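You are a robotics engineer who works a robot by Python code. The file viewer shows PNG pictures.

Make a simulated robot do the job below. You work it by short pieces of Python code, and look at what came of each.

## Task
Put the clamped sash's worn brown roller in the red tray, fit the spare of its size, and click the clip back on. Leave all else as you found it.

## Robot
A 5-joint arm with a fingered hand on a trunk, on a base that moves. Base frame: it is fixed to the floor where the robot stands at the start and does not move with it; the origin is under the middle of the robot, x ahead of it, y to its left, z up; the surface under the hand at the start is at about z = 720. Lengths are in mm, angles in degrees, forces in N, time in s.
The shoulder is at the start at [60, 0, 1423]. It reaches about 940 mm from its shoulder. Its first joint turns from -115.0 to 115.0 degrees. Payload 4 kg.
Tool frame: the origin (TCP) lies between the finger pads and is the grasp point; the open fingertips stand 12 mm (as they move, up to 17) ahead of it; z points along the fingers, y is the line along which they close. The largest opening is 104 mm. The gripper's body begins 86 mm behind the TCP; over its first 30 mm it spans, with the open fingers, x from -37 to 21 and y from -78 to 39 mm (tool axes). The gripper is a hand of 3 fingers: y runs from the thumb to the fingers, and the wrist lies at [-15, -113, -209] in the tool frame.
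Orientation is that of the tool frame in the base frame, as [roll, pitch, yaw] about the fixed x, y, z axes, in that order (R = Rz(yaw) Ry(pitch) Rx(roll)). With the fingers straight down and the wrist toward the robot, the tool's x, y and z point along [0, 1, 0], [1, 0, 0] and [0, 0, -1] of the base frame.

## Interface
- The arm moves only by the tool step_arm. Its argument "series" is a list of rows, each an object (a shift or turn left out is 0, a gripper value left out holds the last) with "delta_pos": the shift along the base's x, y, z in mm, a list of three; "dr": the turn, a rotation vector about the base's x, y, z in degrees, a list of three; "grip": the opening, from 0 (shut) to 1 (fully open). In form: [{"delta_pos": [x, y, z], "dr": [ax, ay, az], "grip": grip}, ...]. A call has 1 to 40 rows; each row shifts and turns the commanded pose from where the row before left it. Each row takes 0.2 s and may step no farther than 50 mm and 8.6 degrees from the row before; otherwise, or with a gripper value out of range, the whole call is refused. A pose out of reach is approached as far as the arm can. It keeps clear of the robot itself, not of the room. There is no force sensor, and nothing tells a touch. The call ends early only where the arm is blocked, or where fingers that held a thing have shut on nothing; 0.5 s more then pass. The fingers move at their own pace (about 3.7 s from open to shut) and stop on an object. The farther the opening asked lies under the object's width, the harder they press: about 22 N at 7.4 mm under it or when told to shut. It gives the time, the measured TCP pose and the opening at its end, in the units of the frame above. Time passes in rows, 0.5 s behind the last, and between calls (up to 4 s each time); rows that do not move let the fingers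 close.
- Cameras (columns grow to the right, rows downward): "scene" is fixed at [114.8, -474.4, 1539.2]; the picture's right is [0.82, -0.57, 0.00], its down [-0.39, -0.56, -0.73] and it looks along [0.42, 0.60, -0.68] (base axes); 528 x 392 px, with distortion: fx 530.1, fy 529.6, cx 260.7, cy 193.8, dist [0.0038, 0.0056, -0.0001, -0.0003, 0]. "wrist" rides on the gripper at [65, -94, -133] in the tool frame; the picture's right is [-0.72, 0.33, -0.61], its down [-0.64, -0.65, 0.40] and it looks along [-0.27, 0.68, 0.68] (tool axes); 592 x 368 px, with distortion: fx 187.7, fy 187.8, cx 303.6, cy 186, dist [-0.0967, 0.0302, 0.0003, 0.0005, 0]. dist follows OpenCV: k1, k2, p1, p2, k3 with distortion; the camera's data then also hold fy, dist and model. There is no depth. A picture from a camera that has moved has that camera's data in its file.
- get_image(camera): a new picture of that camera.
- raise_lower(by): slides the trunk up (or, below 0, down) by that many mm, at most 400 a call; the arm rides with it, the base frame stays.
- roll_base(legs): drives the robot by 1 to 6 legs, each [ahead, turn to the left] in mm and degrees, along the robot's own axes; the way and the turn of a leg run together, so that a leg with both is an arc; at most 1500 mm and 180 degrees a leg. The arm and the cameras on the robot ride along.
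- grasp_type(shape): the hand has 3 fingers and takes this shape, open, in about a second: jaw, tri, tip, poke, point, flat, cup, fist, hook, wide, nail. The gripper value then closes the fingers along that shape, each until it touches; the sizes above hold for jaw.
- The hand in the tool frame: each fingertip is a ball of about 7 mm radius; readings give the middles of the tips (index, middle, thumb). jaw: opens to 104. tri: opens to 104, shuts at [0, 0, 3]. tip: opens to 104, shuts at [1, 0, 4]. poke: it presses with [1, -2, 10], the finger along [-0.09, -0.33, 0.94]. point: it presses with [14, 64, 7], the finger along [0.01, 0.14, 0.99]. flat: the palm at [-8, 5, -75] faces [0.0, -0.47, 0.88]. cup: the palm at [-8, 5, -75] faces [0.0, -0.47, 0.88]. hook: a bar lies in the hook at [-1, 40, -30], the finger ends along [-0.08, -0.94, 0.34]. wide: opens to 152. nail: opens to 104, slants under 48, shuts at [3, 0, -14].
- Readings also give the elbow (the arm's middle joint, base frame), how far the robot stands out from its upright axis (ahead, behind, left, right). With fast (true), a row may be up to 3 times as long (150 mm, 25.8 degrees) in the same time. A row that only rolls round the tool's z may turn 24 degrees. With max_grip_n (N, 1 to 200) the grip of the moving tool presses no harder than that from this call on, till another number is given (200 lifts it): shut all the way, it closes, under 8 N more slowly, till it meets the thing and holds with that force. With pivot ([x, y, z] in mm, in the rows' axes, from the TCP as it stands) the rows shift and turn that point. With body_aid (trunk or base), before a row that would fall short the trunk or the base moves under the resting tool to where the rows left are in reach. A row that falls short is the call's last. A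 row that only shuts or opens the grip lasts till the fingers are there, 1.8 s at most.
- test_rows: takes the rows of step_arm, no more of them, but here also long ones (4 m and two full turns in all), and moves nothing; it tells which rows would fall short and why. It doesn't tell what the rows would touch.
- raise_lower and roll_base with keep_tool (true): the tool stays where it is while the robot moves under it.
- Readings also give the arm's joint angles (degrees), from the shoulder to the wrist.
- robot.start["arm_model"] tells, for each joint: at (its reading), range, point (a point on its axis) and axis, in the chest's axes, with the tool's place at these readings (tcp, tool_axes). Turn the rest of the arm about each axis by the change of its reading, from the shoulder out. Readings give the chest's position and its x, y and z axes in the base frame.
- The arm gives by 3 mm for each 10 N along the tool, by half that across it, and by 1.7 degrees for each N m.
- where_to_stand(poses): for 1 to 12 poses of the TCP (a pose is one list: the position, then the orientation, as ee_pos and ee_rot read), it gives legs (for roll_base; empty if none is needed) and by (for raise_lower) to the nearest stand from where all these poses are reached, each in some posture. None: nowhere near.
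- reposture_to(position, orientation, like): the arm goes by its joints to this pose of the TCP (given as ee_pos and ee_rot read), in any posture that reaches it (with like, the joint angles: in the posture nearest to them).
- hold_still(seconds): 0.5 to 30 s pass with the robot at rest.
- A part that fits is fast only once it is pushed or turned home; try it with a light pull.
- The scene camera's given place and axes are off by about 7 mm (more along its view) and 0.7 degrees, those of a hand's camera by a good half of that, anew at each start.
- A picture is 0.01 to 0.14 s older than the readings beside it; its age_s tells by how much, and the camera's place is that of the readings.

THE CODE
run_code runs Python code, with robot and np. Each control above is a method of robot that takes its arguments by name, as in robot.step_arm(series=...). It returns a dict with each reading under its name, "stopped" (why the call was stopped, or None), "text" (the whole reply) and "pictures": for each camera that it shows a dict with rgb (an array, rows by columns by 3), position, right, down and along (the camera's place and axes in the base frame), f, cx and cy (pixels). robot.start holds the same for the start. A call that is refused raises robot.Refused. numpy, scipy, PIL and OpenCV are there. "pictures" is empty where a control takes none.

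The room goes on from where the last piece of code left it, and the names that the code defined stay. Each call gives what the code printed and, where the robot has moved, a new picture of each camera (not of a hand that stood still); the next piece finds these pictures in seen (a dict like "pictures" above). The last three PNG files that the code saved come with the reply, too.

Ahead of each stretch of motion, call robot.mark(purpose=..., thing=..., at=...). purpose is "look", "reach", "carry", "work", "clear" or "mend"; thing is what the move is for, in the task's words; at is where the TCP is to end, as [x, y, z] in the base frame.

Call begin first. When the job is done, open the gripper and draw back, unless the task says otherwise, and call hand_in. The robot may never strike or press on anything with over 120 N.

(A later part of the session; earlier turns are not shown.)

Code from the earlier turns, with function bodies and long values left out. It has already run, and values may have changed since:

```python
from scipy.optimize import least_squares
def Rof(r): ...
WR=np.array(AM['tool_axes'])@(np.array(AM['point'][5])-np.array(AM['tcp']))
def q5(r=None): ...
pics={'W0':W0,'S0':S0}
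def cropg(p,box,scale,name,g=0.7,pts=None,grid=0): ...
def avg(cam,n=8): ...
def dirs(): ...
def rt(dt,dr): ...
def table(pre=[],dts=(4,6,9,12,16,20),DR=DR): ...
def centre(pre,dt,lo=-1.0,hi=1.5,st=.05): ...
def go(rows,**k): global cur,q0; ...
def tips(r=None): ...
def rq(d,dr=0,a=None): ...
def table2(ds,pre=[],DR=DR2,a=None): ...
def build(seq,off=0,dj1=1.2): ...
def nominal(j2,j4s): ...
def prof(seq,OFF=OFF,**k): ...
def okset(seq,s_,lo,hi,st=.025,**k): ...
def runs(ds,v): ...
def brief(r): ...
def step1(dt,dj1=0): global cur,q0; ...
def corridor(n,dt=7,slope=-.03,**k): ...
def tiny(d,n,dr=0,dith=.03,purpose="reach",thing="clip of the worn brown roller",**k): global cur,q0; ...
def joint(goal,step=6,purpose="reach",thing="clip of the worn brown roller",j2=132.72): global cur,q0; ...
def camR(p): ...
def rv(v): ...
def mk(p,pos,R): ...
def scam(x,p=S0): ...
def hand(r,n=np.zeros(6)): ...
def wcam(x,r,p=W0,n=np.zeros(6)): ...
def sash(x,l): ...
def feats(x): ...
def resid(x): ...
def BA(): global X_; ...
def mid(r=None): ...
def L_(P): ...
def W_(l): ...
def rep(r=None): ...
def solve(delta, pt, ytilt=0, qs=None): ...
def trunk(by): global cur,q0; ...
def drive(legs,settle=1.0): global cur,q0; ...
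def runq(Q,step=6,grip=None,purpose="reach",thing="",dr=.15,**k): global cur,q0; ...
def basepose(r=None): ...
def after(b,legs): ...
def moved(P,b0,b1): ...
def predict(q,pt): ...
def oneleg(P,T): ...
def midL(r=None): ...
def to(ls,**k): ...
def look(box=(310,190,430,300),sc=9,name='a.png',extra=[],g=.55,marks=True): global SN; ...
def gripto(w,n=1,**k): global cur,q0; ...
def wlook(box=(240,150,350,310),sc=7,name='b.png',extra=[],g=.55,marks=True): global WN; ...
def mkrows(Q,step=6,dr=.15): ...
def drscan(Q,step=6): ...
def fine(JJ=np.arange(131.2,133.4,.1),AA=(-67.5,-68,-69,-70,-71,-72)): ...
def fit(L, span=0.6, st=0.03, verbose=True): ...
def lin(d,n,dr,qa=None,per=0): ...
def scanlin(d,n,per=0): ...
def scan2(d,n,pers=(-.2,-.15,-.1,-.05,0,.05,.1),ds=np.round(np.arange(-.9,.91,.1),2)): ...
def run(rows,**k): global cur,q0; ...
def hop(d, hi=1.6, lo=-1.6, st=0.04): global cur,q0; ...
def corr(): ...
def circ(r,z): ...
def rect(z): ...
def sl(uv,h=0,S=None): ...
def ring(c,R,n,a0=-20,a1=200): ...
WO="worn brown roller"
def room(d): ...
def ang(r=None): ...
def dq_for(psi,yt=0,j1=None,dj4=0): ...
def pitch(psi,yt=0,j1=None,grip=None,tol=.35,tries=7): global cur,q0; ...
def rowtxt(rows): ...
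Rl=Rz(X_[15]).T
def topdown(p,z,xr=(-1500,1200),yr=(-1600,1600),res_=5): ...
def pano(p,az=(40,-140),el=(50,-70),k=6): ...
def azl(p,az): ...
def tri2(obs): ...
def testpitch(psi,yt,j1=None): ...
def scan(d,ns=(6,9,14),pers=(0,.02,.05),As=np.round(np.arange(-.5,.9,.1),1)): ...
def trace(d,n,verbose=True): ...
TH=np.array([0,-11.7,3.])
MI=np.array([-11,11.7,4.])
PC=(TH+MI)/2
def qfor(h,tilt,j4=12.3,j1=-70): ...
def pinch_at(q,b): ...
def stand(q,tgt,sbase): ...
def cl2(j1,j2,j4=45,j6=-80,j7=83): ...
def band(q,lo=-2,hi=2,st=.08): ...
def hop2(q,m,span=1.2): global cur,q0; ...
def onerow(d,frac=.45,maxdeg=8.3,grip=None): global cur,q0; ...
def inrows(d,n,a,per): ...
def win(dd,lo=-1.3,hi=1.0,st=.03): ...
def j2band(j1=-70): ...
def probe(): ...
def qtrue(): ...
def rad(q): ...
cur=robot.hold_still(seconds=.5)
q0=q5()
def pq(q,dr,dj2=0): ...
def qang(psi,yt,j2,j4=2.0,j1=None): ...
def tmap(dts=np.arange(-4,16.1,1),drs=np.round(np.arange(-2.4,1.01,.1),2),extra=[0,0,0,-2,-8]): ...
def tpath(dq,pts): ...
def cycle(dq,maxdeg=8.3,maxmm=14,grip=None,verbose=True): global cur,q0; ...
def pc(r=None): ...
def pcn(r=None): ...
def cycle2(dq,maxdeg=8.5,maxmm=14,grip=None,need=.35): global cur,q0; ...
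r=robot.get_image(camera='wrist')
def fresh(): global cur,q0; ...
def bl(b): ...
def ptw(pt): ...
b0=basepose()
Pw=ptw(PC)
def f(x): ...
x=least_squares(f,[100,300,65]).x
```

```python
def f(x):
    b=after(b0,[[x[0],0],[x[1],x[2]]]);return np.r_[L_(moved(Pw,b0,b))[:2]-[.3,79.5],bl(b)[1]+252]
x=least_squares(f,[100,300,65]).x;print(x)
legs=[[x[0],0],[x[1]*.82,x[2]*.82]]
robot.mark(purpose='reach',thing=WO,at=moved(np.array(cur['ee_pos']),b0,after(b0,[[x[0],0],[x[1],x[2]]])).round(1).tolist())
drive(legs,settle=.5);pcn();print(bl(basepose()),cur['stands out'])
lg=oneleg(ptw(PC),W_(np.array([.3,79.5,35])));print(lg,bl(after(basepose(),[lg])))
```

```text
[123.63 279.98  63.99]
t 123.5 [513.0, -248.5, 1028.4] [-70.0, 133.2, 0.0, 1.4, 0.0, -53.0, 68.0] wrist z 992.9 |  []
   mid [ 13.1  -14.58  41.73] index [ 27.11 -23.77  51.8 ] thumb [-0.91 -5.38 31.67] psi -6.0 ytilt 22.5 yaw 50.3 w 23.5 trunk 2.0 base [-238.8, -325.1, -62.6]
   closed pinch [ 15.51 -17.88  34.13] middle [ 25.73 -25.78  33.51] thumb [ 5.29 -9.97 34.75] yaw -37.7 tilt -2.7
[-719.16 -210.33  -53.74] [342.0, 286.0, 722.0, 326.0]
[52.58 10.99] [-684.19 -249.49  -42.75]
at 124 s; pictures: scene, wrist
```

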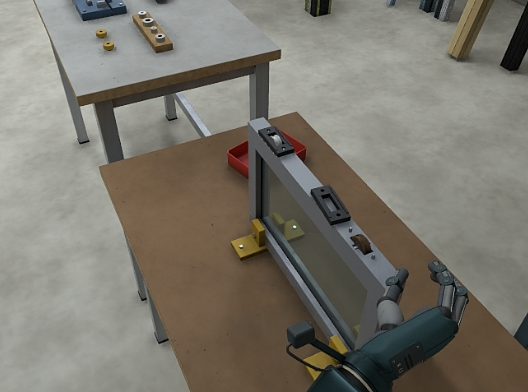

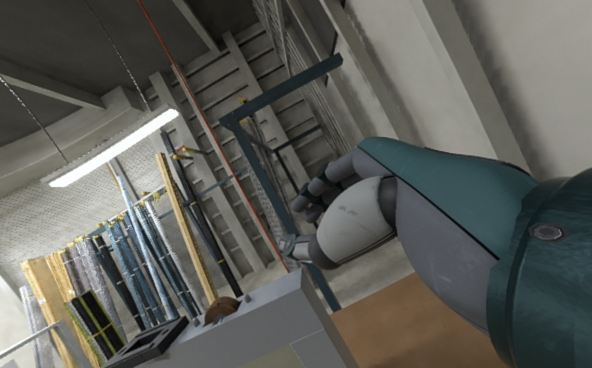

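```python
SN=avg('scene',12);S=scam(X_,SN);WN=avg('wrist',16);Wc=wcam(X_,cur,WN);pics['W11']=Wc;R11=cur
cropg(S,(340,220,490,350),7,'a.png',.55,pts=[[t] for t in tips()],grid=10)
cropg(Wc,(180,270,270,345),12,'b.png',.5,grid=5)
cropg(Wc,(180,270,270,345),12,'c.png',.5,grid=5,pts=[ring((.3,79.5,-3),16,-5,10,170),ring((.3,79.5,-3),16,5,10,170),[W_((.25,51.8,0)),W_((.25,51.8,7))],[W_((.25,107.2,0)),W_((.25,107.2,7))],[W_((-15.65,s,0)) for s in range(0,200,10)]])
```

```text
at 124 s; pictures: a.png, b.png, c.png
```

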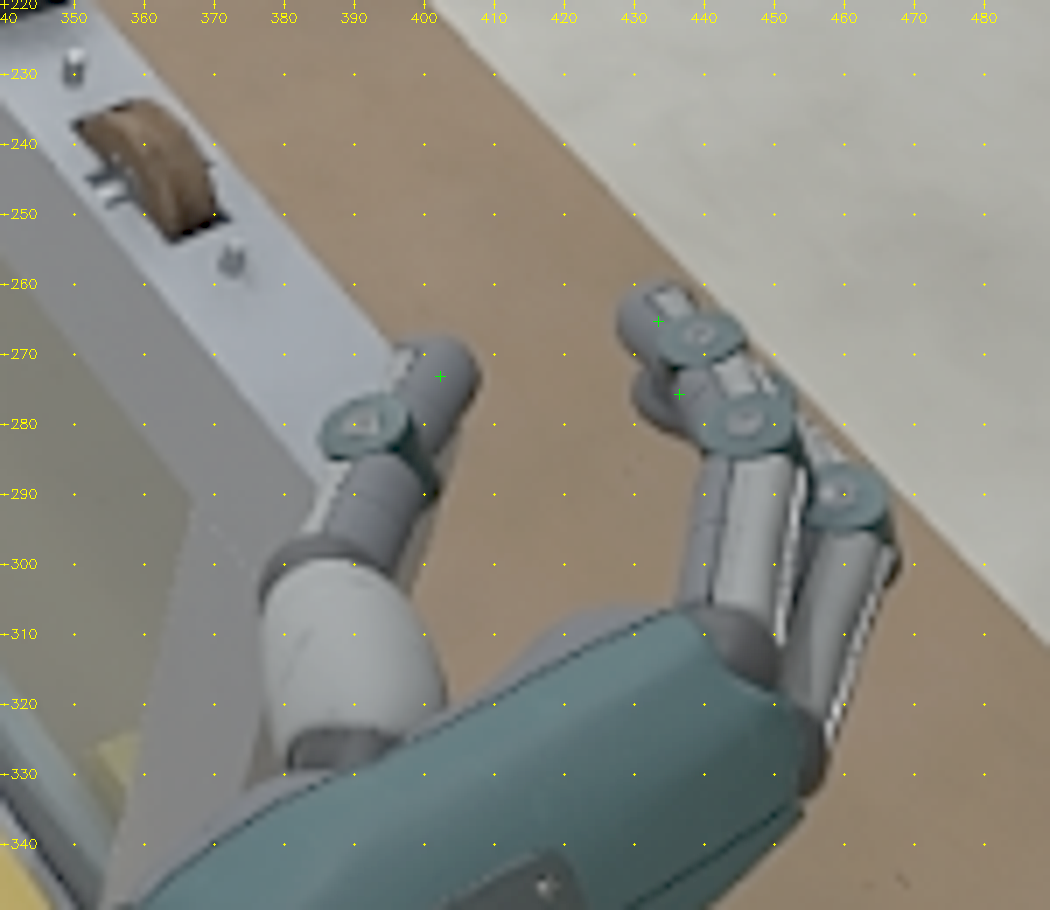

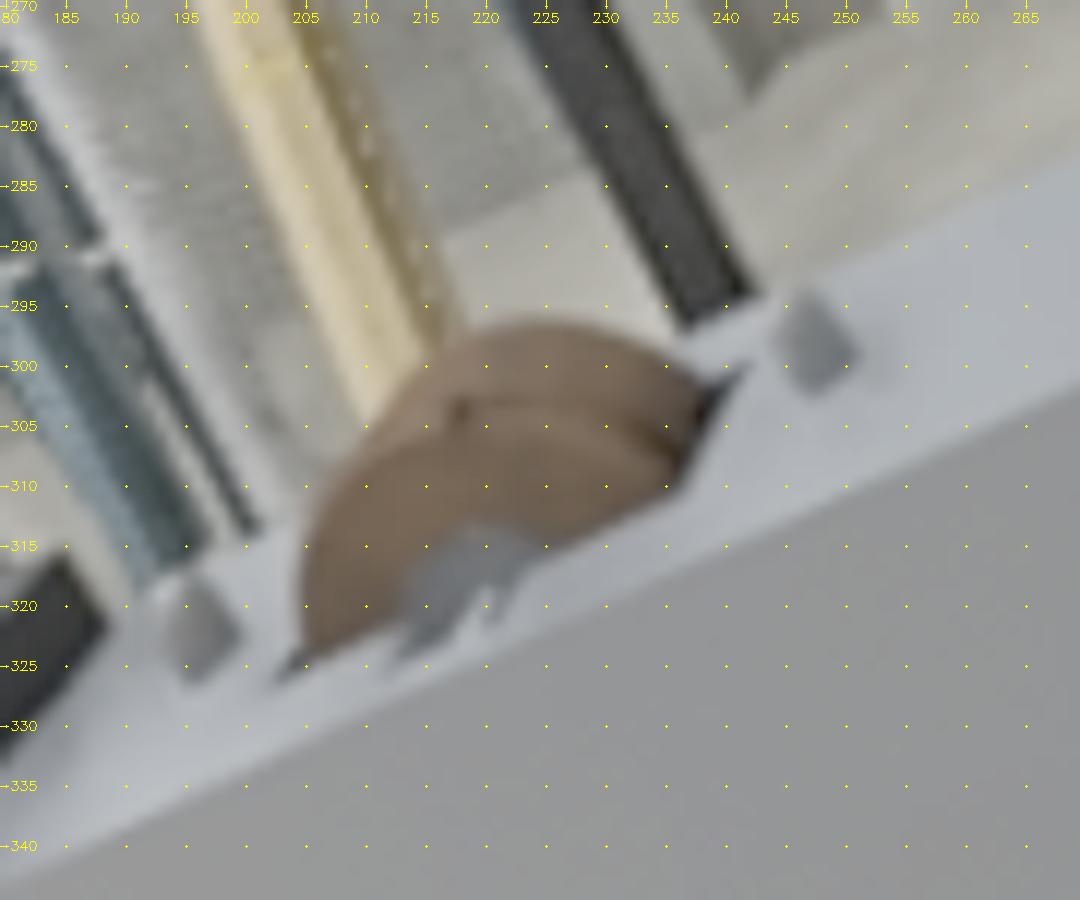

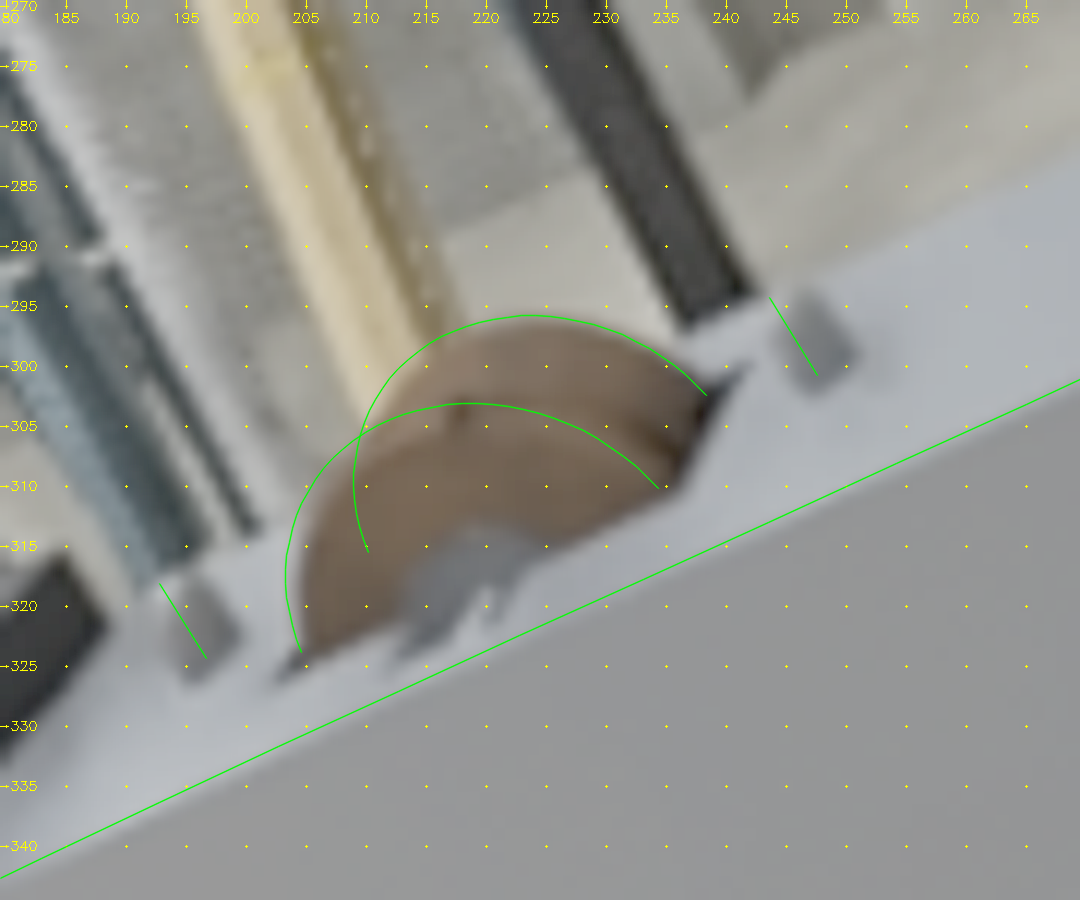

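```python
lg=oneleg(ptw(PC),W_(np.array([.3,78.5,35])));print(lg)
drive([lg],settle=0)
gripto(17);fresh();pcn();print(bl(basepose()))
SN=avg('scene');S=scam(X_,SN);WN=avg('wrist');Wc=wcam(X_,cur,WN)
def down(t,h): l=L_(t);return [t,W_((l[0],l[1],h))]
cropg(S,(325,195,435,305),9,'a.png',.55,pts=[[t] for t in tips()]+[down(t,0) for t in tips()[1:]],grid=10)
cropg(Wc,(240,170,370,310),7,'b.png',.5,pts=[[t] for t in tips()],grid=10)
```

```text
[51.28 10.83]
t 126.1 [513.4, -201.6, 1028.5] [-70.0, 132.9, 0.0, 2.0, 0.0, -53.4, 68.0] wrist z 992.9 | stopped in leg 1: the robot was blocked (arm  []
   mid [ 5.85 31.6  41.84] index [20.62 23.68 51.9 ] thumb [-8.91 39.51 31.77] psi -6.0 ytilt 22.5 yaw 55.4 w 23.5 trunk 2.0 base [-222.8, -345.9, -57.7]
t 127.0 [513.3, -201.6, 1028.6] [-70.0, 132.9, 0.0, 2.0, 0.0, -53.4, 68.0] wrist z 993.0 |  []
   mid [ 5.11 29.19 42.69] index [13.58 25.07 49.45] thumb [-3.37 33.32 35.93] psi -6.0 ytilt 22.5 yaw 55.4 w 19.3 trunk 2.0 base [-222.8, -345.9, -57.7]
[[6.0, 11.5, 2.0], [-10.8, 14.3, 3.1], [0.5, -11.0, 0.6]]
t 127.5 [513.3, -201.6, 1028.6] [-70.0, 132.9, 0.0, 2.0, 0.0, -53.4, 68.0] wrist z 993.0 |  []
   mid [ 5.73 30.87 42.  ] index [16.84 24.47 50.9 ] thumb [-5.38 37.27 33.09] psi -6.0 ytilt 22.5 yaw 55.4 w 16.6 trunk 2.0 base [-222.8, -345.9, -57.7]
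   closed pinch [ 8.45 28.51 34.33] middle [19.34 21.55 33.72] thumb [-2.43 35.48 34.95] yaw -32.6 tilt -2.7
[-700.15 -228.42  -48.78]
at 128 s; pictures: scene, wrist, a.png, b.png
```

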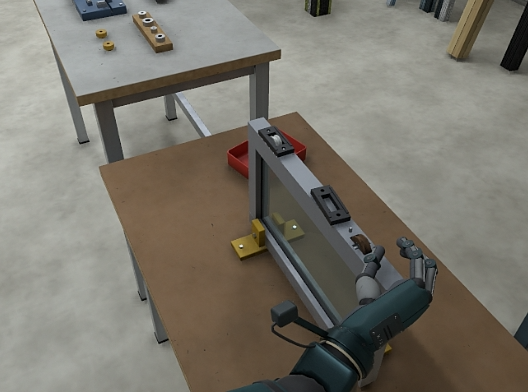

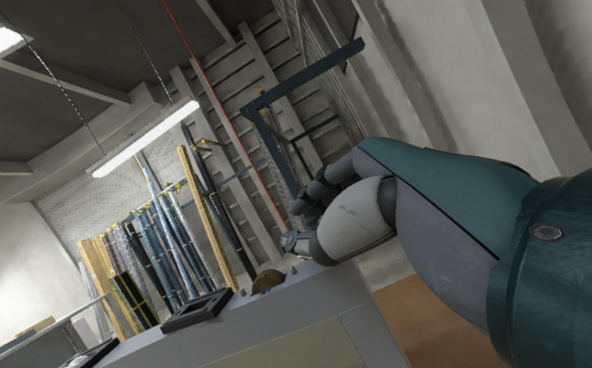

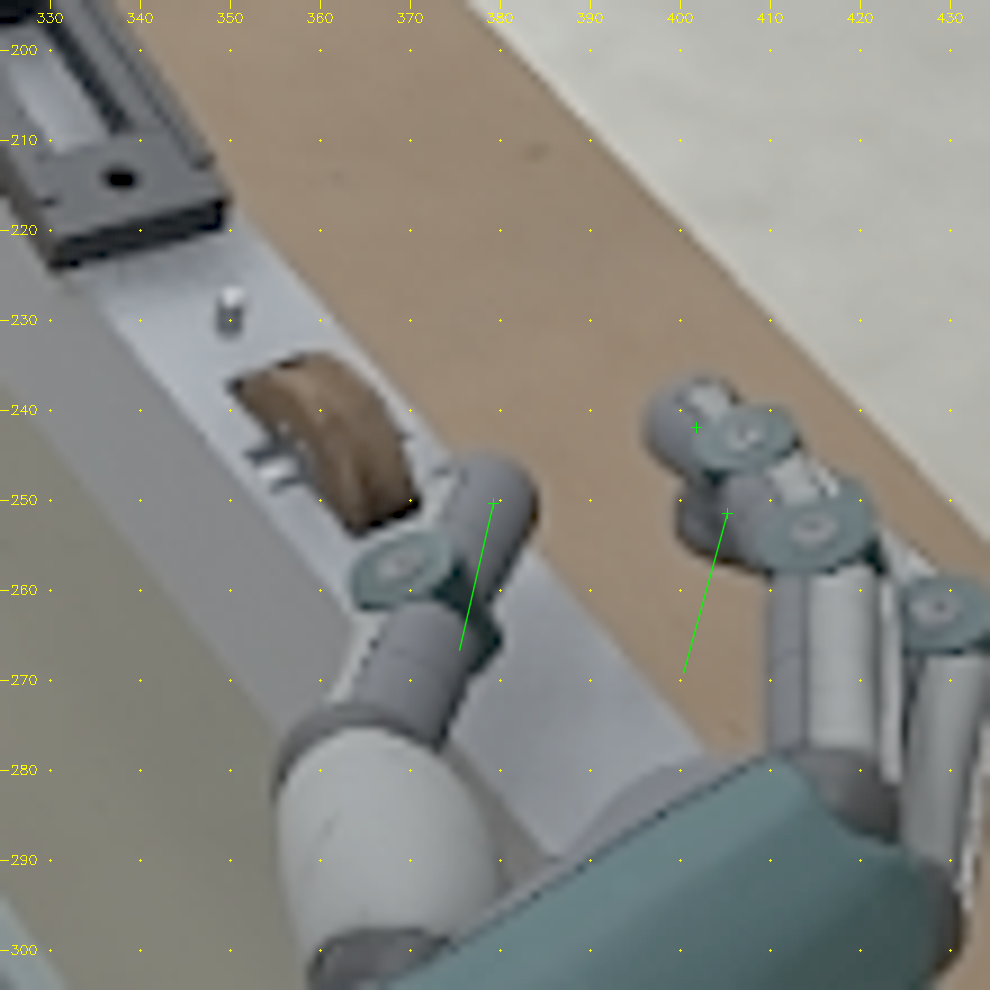

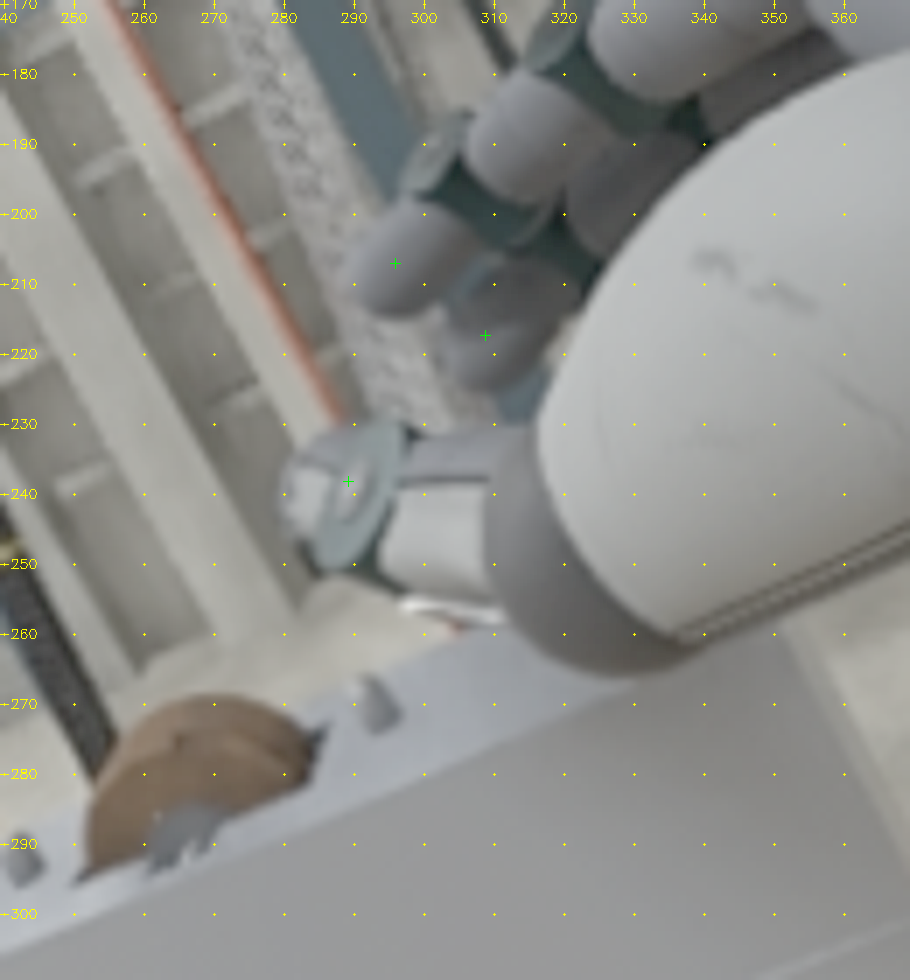

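```python
def brief(r): print('t',r['time'],r['ee_pos'],r['joint angles'],'wrist z %.1f'%(np.array(r['ee_pos'])+Rof(r)@WR)[2],'|',(r['stopped'] or '').replace('; the commanded pose is now the measured one',''),[l[40:] for l in r['text'].split('\n') if 'out of reach' in l])
lg=oneleg(ptw(PC),W_(np.array([.3,78.5,35])));print(lg)
drive([lg],settle=.7);pcn();print(bl(basepose()))
def look2(sbox=(325,195,415,285),wbox=(250,170,360,300)):
    global SN,WN,S,Wc
    SN=avg('scene');S=scam(X_,SN);WN=avg('wrist');Wc=wcam(X_,cur,WN)
    cropg(S,sbox,int(1000/(sbox[2]-sbox[0])),'a.png',.55,pts=[[t] for t in tips()]+[down(t,0) for t in tips()[1:]],grid=10)
    cropg(Wc,wbox,int(1000/(wbox[3]-wbox[1])),'b.png',.5,pts=[[t] for t in tips()],grid=10)
look2()
```

```text
[33.09  6.09]
t 128.8 [513.6, -150.4, 1026.8] [-70.0, 133.0, 0.0, 1.8, 0.0, -53.3, 68.0] wrist z 991.0 |  []
   mid [-4.51 84.15 41.37] index [ 7.94 78.48 50.53] thumb [-16.97  89.81  32.22] psi -6.0 ytilt 22.6 yaw 61.5 w 16.6 trunk 2.0 base [-208.5, -372.8, -51.6]
   closed pinch [-0.8  81.59 33.94] middle [10.77 75.82 33.35] thumb [-12.37  87.36  34.53] yaw -26.5 tilt -2.6
[-681.89 -252.8   -42.61]
at 129 s; pictures: scene, wrist, a.png, b.png
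```

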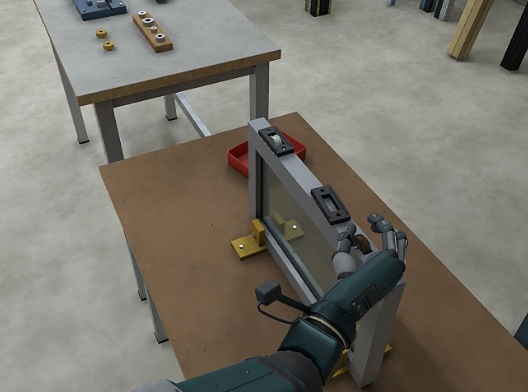

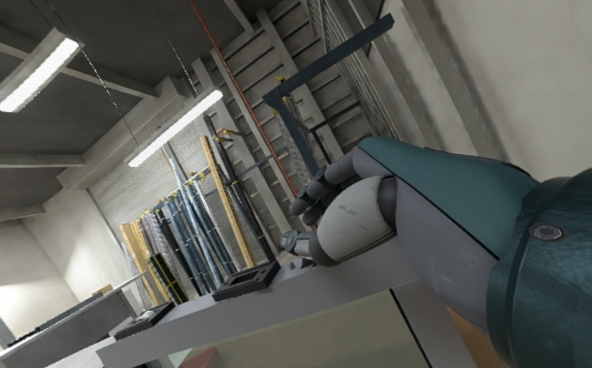

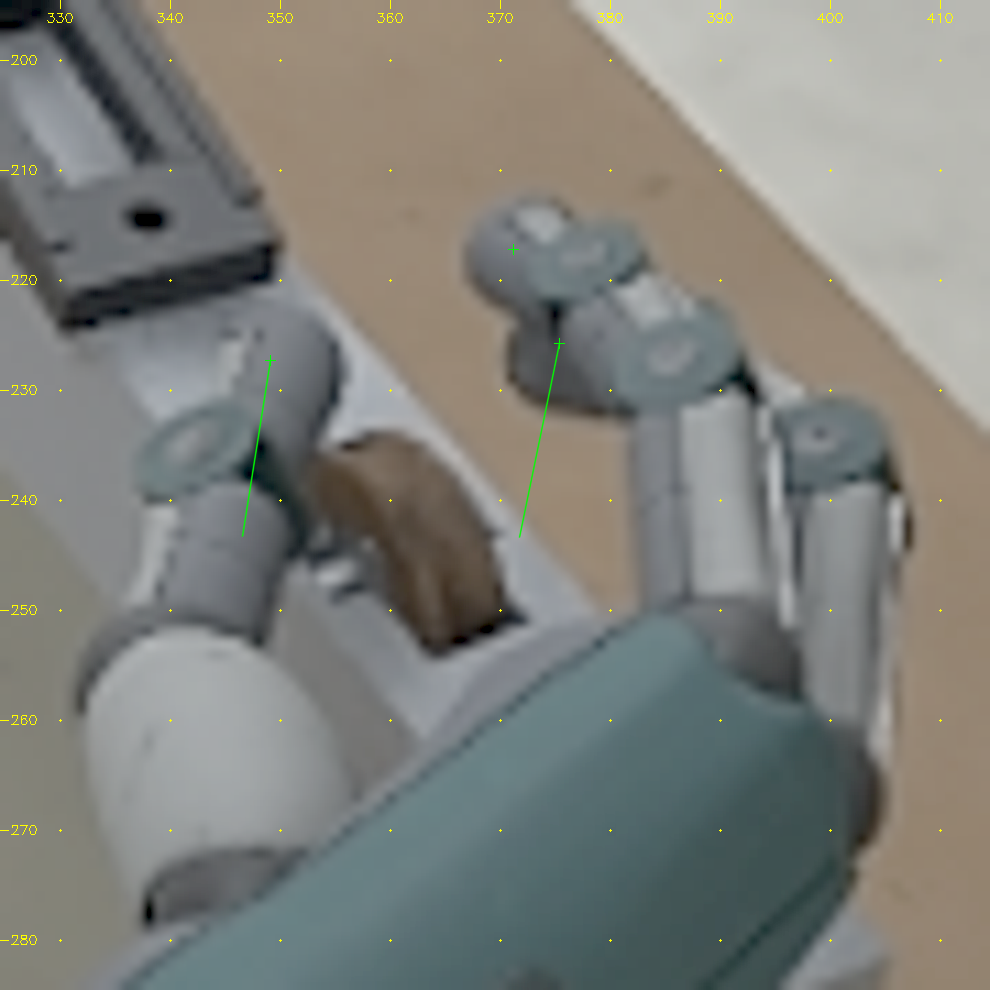

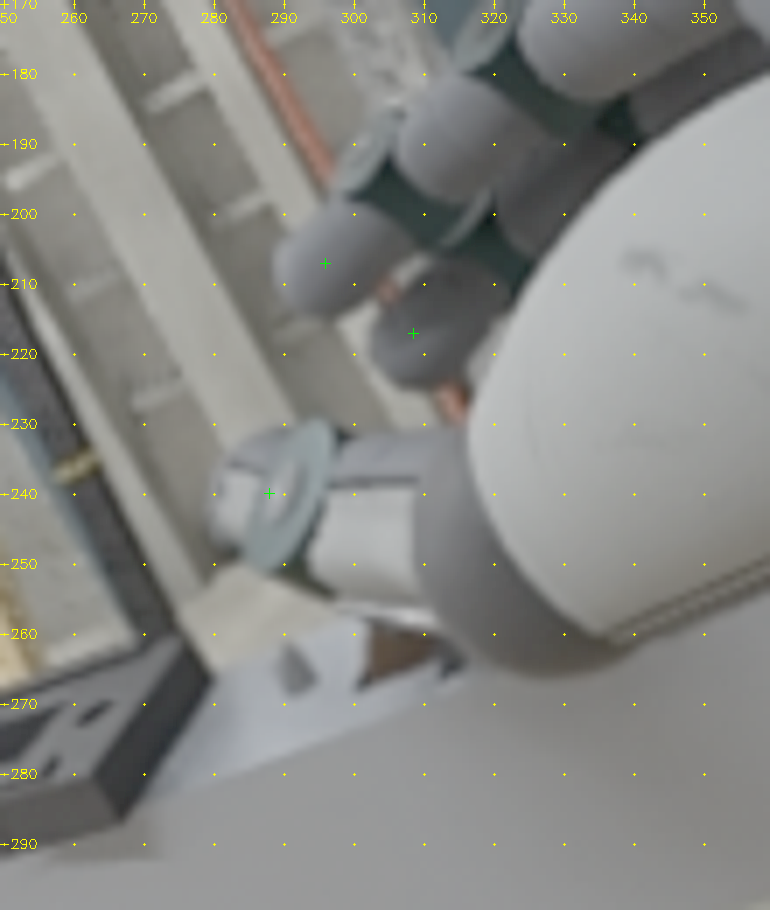

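```python
lg=oneleg(ptw(PC),W_(np.array([-.3,79.0,35])));print(lg)
drive([lg],settle=.5);p=pcn()
if abs(p[0]+.2)<1.6 and abs(p[1]-78.8)<1.8:
    robot.mark(purpose='reach',thing=WO,at=(np.array(cur['ee_pos'])+[0,0,-25]).round(1).tolist())
    cur=robot.raise_lower(by=-24.5);q0=q5();brief(cur);rep();pcn();print(cur['fingertips'])
look2()
```

```text
[-1.89 -0.33]
t 130.1 [511.7, -151.0, 1029.2] [-70.0, 133.0, 0.0, 1.9, 0.0, -53.3, 68.0] wrist z 993.3 |  []
   mid [-4.36 81.34 41.37] index [ 8.07 75.61 50.52] thumb [-16.79  87.07  32.22] psi -6.0 ytilt 22.6 yaw 61.2 w 16.6 trunk 2.0 base [-204.9, -372.4, -51.8]
   closed pinch [-0.66 78.76 33.94] middle [10.87 72.93 33.34] thumb [-12.2   84.59  34.53] yaw -26.8 tilt -2.6
t 131.2 [512.1, -150.9, 1028.1] [-70.0, 133.0, 0.0, 1.9, 0.0, -53.3, 68.0] wrist z 992.5 | the arm was blocked (arm near the robot's body) []
   mid [-4.36 81.34 41.27] index [ 8.07 75.61 50.42] thumb [-16.79  87.07  32.12] psi -6.0 ytilt 22.6 yaw 61.2 w 16.6 trunk 2.0 base [-204.9, -372.4, -51.7]
   closed pinch [-0.66 78.76 33.84] middle [10.87 72.93 33.24] thumb [-12.2   84.59  34.43] yaw -26.8 tilt -2.6
[[6.3, 14.9, 3.2], [-10.5, 16.0, 3.9], [-0.1, -17.4, 3.2]]
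at 131 s; pictures: scene, wrist, a.png, b.png
```

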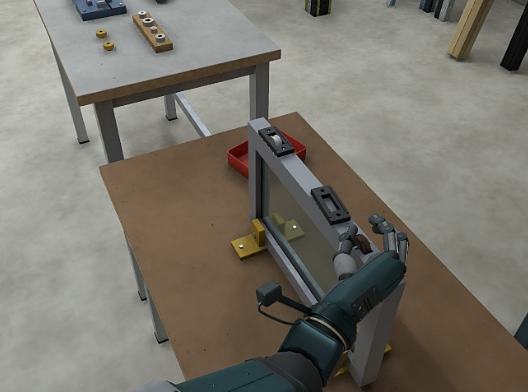

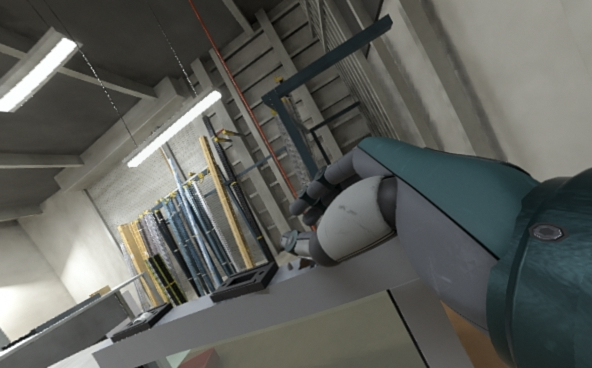

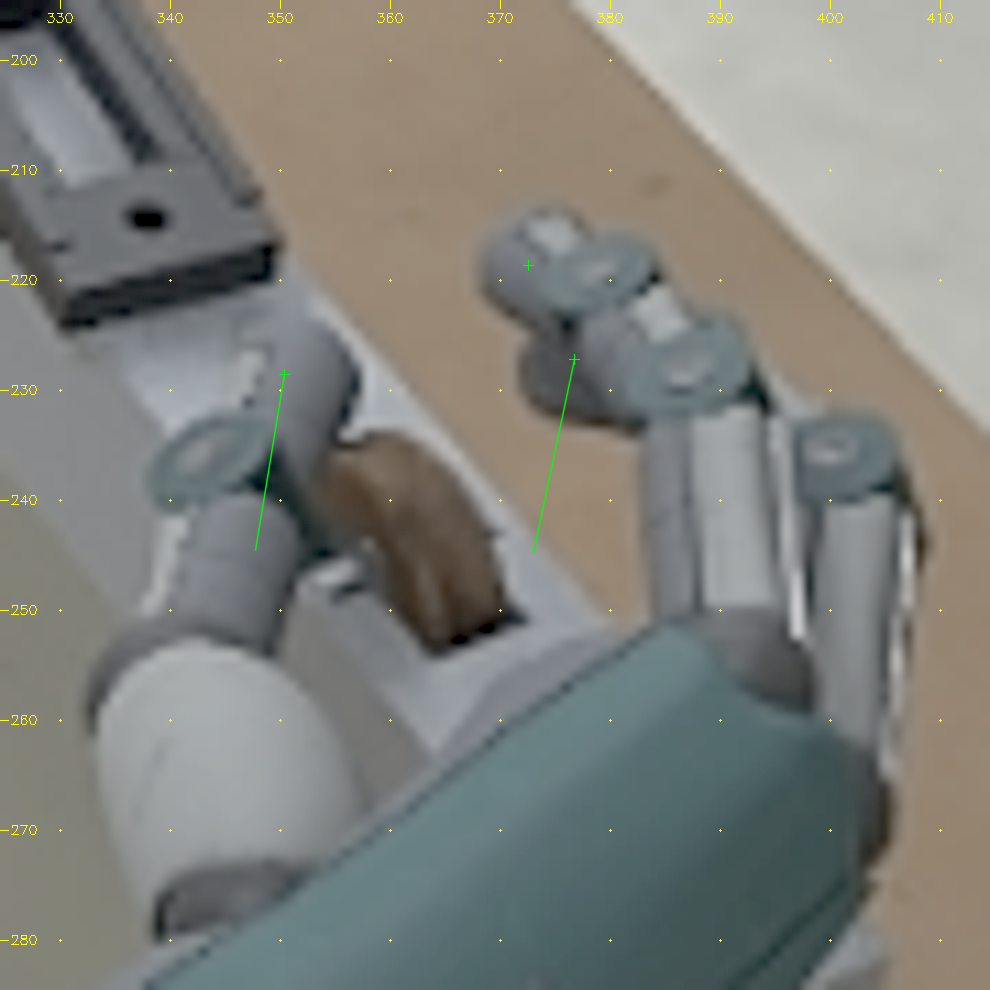

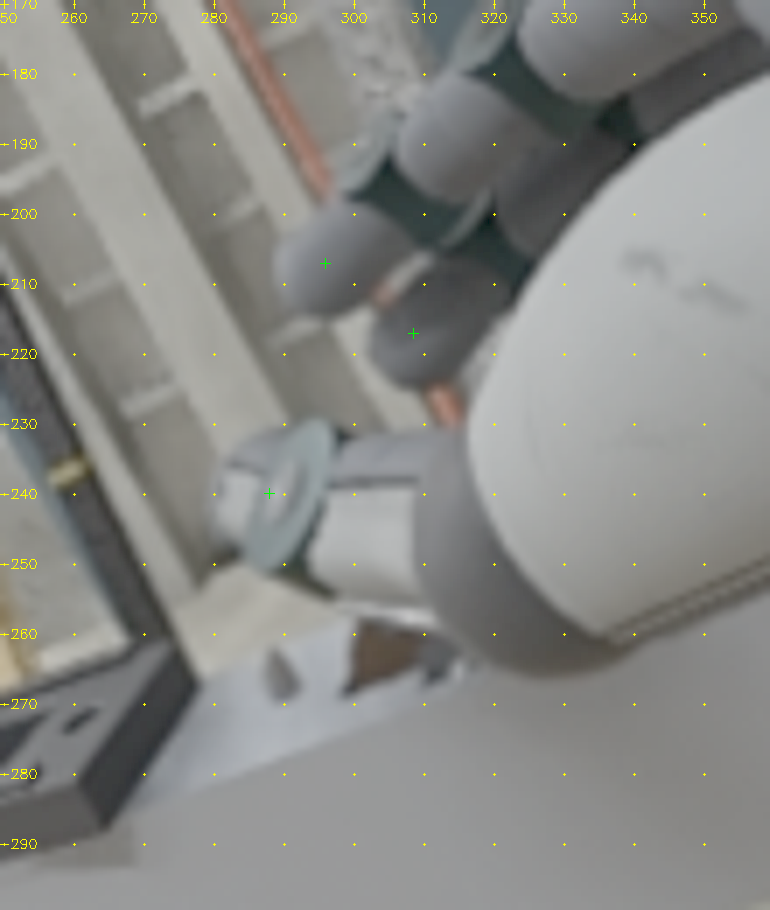

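```python
w=win([0,0,0,-2,-8],-1.3,1.3,.04);print(w,room(None))
def tr(by):
    global cur,q0
    cur=robot.raise_lower(by=float(by));q0=q5();brief(cur);rep();pcn();print(cur['fingertips'])
if any(a<=0<=b for a,b in w): tr(-24.5)
look2()
```

```text
[(-1.3, 0.78)] (-1.2, 0.78)
t 132.2 [513.3, -150.9, 1004.0] [-70.1, 133.0, 0.0, 1.7, 0.0, -53.2, 68.0] wrist z 968.5 |  []
   mid [-2.73 81.16 17.64] index [ 9.27 75.82 26.32] thumb [-14.72  86.5    8.96] psi -6.0 ytilt 22.6 yaw 61.3 w 16.7 trunk 27.0 base [-204.9, -372.4, -51.7]
   closed pinch [ 0.52 78.95  9.73] middle [12.06 73.13  9.14] thumb [-11.02  84.76  10.33] yaw -26.7 tilt -2.6
[[6.3, 14.9, 3.2], [-10.5, 16.0, 3.9], [0.3, -16.0, 2.9]]
at 132 s; pictures: scene, wrist, a.png, b.png
```

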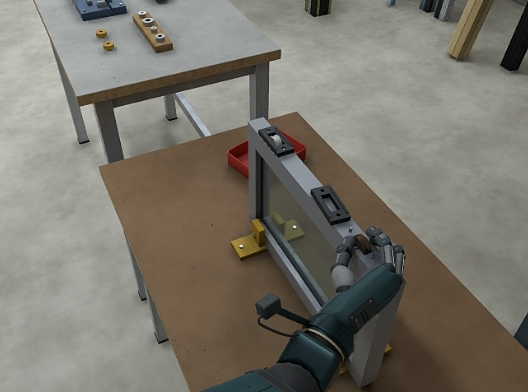

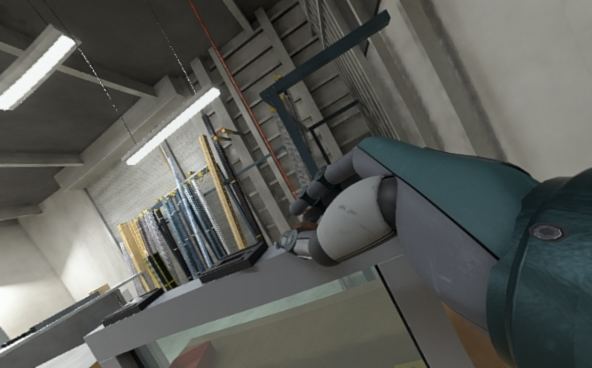

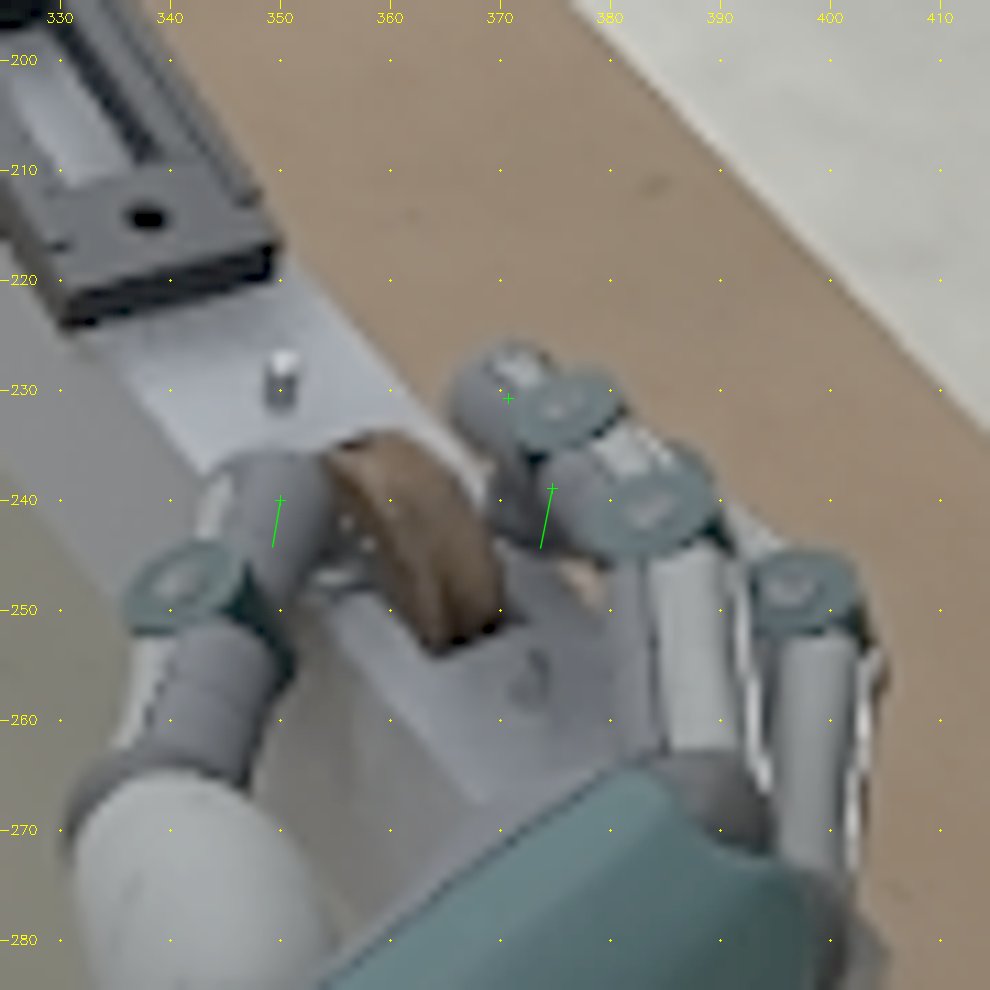

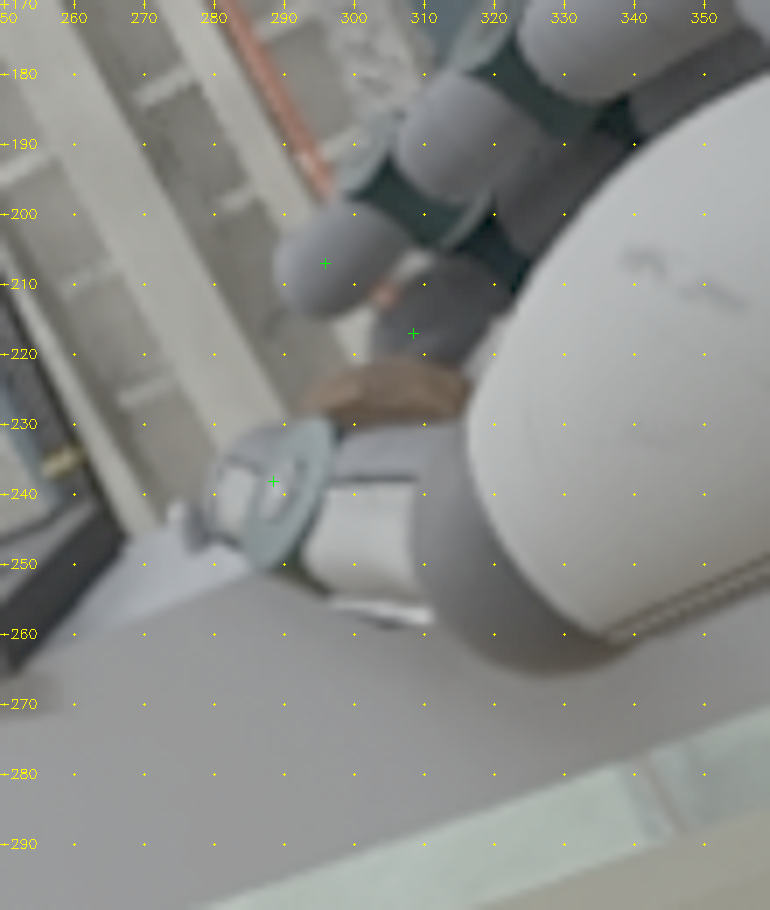

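```python
tr(-2)
gripto(0,max_grip_n=10);print([L_(t) for t in tips()])
look2()
```

```text
t 133.0 [512.4, -150.4, 1002.5] [-70.1, 133.1, 0.0, 1.5, 0.0, -53.1, 68.1] wrist z 967.0 |  []
   mid [-3.51 81.39 16.4 ] index [ 8.3  76.17 24.82] thumb [-15.33  86.61   7.98] psi -6.0 ytilt 22.6 yaw 61.3 w 14.8 trunk 29.0 base [-204.9, -372.4, -51.8]
   closed pinch [-0.45 79.3   8.23] middle [11.1  73.49  7.64] thumb [-11.99  85.11   8.83] yaw -26.7 tilt -2.6
[[6.3, 14.9, 3.2], [-10.5, 16.0, 3.9], [0.6, -15.4, 2.8]]
t 134.3 [512.3, -149.9, 1002.4] [-70.1, 133.0, 0.0, 1.7, 0.0, -53.3, 68.0] wrist z 966.7 |  []
   mid [-5.82 82.29 14.83] index [-1.67 79.77 19.47] thumb [-9.96 84.81 10.19] psi -6.0 ytilt 22.7 yaw 61.2 w 4.0 trunk 29.0 base [-204.9, -372.4, -51.7]
[[5.2, 3.5, 1.8], [-12.6, 12.0, 5.4], [0.5, -9.0, 3.2]]
[array([-1.67, 79.77, 19.47]), array([12.31, 74.6 ,  6.07]), array([-9.96, 84.81, 10.19])]
at 134 s; pictures: scene, wrist, a.png, b.png
```

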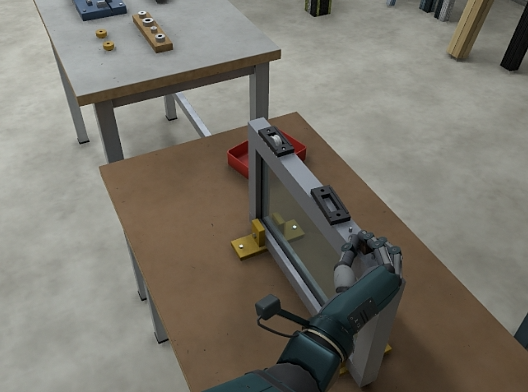

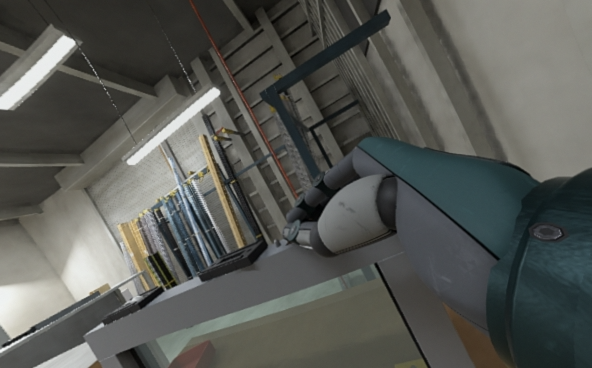

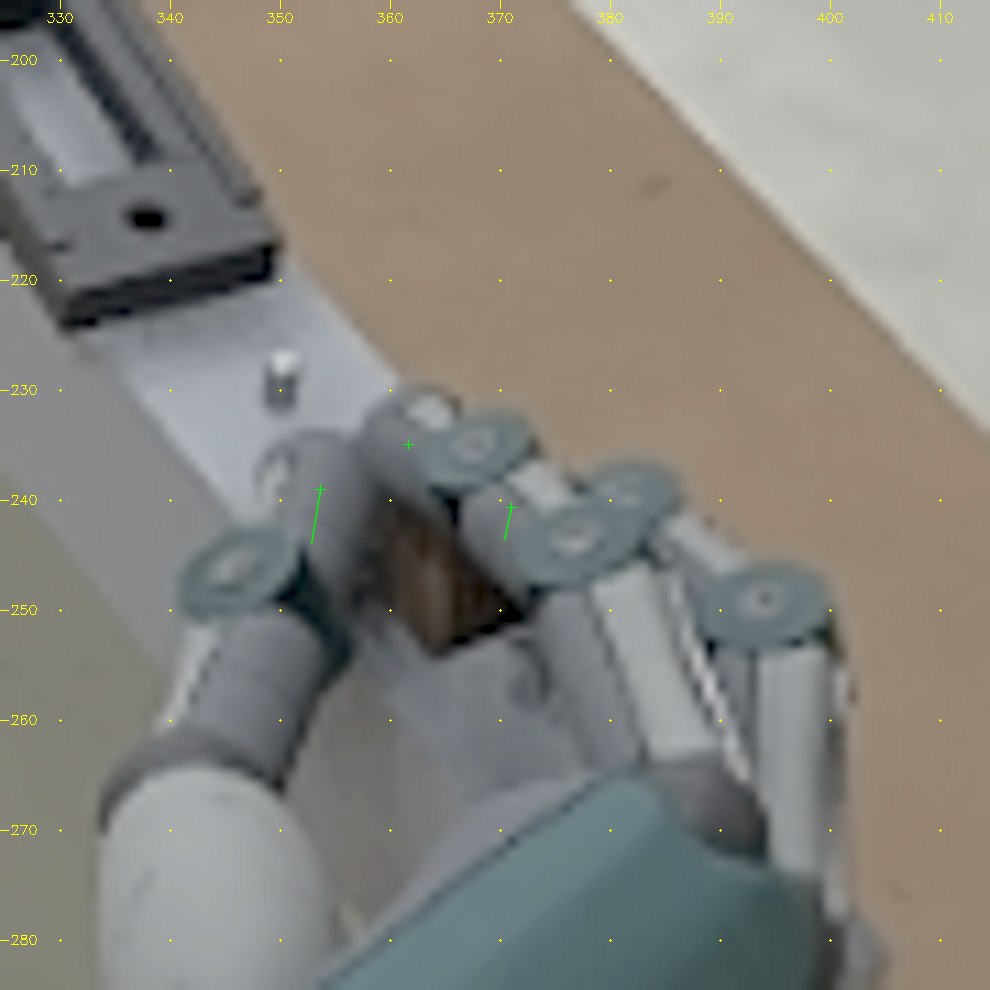

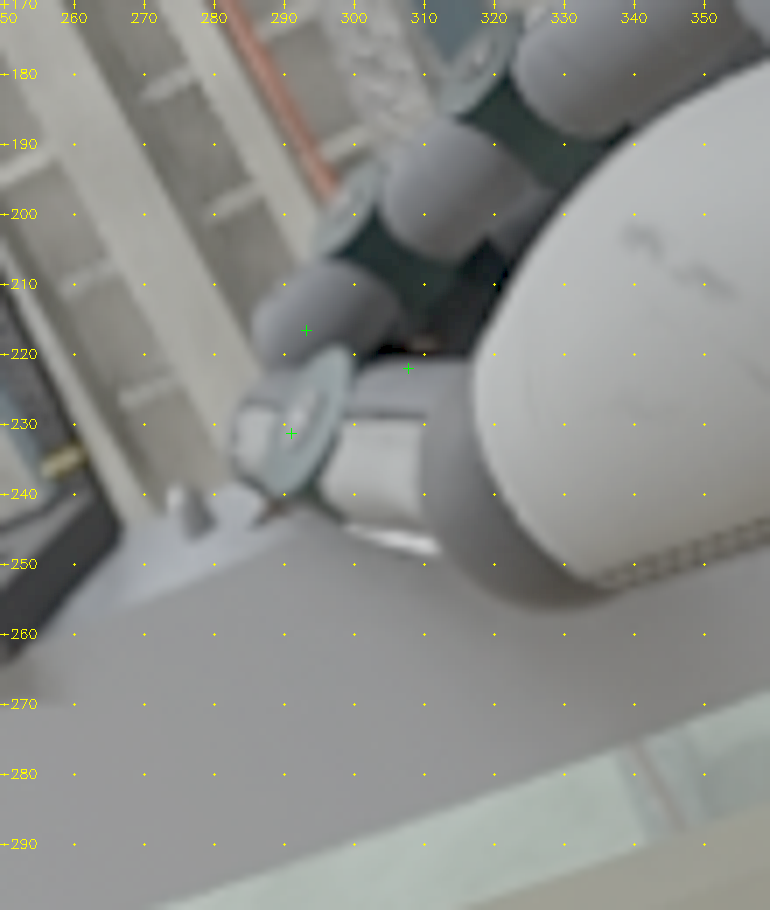

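```python
robot.mark(purpose='carry',thing=WO,at=(np.array(cur['ee_pos'])+[0,0,28]).round(1).tolist())
tr(13);print([L_(t) for t in tips()])
look2()
```

```text
t 135.0 [513.0, -150.8, 1014.5] [-70.0, 132.9, 0.0, 2.1, 0.0, -53.5, 68.0] wrist z 978.2 |  []
   mid [-3.92 81.53 27.77] index [ 0.94 80.09 32.81] thumb [-8.78 82.96 22.74] psi -5.8 ytilt 22.7 yaw 61.4 w 2.7 trunk 16.0 base [-204.9, -372.4, -51.8]
   closed pinch [ 0.22 79.02 20.24] middle [11.77 73.21 19.66] thumb [-11.33  84.82  20.83] yaw -26.7 tilt -2.6
[[6.1, 5.0, 3.5], [-12.6, 12.0, 5.4], [0.5, -8.1, 2.4]]
[array([ 0.94, 80.09, 32.81]), array([13.16, 73.88, 18.17]), array([-8.78, 82.96, 22.74])]
at 135 s; pictures: scene, wrist, a.png, b.png
```

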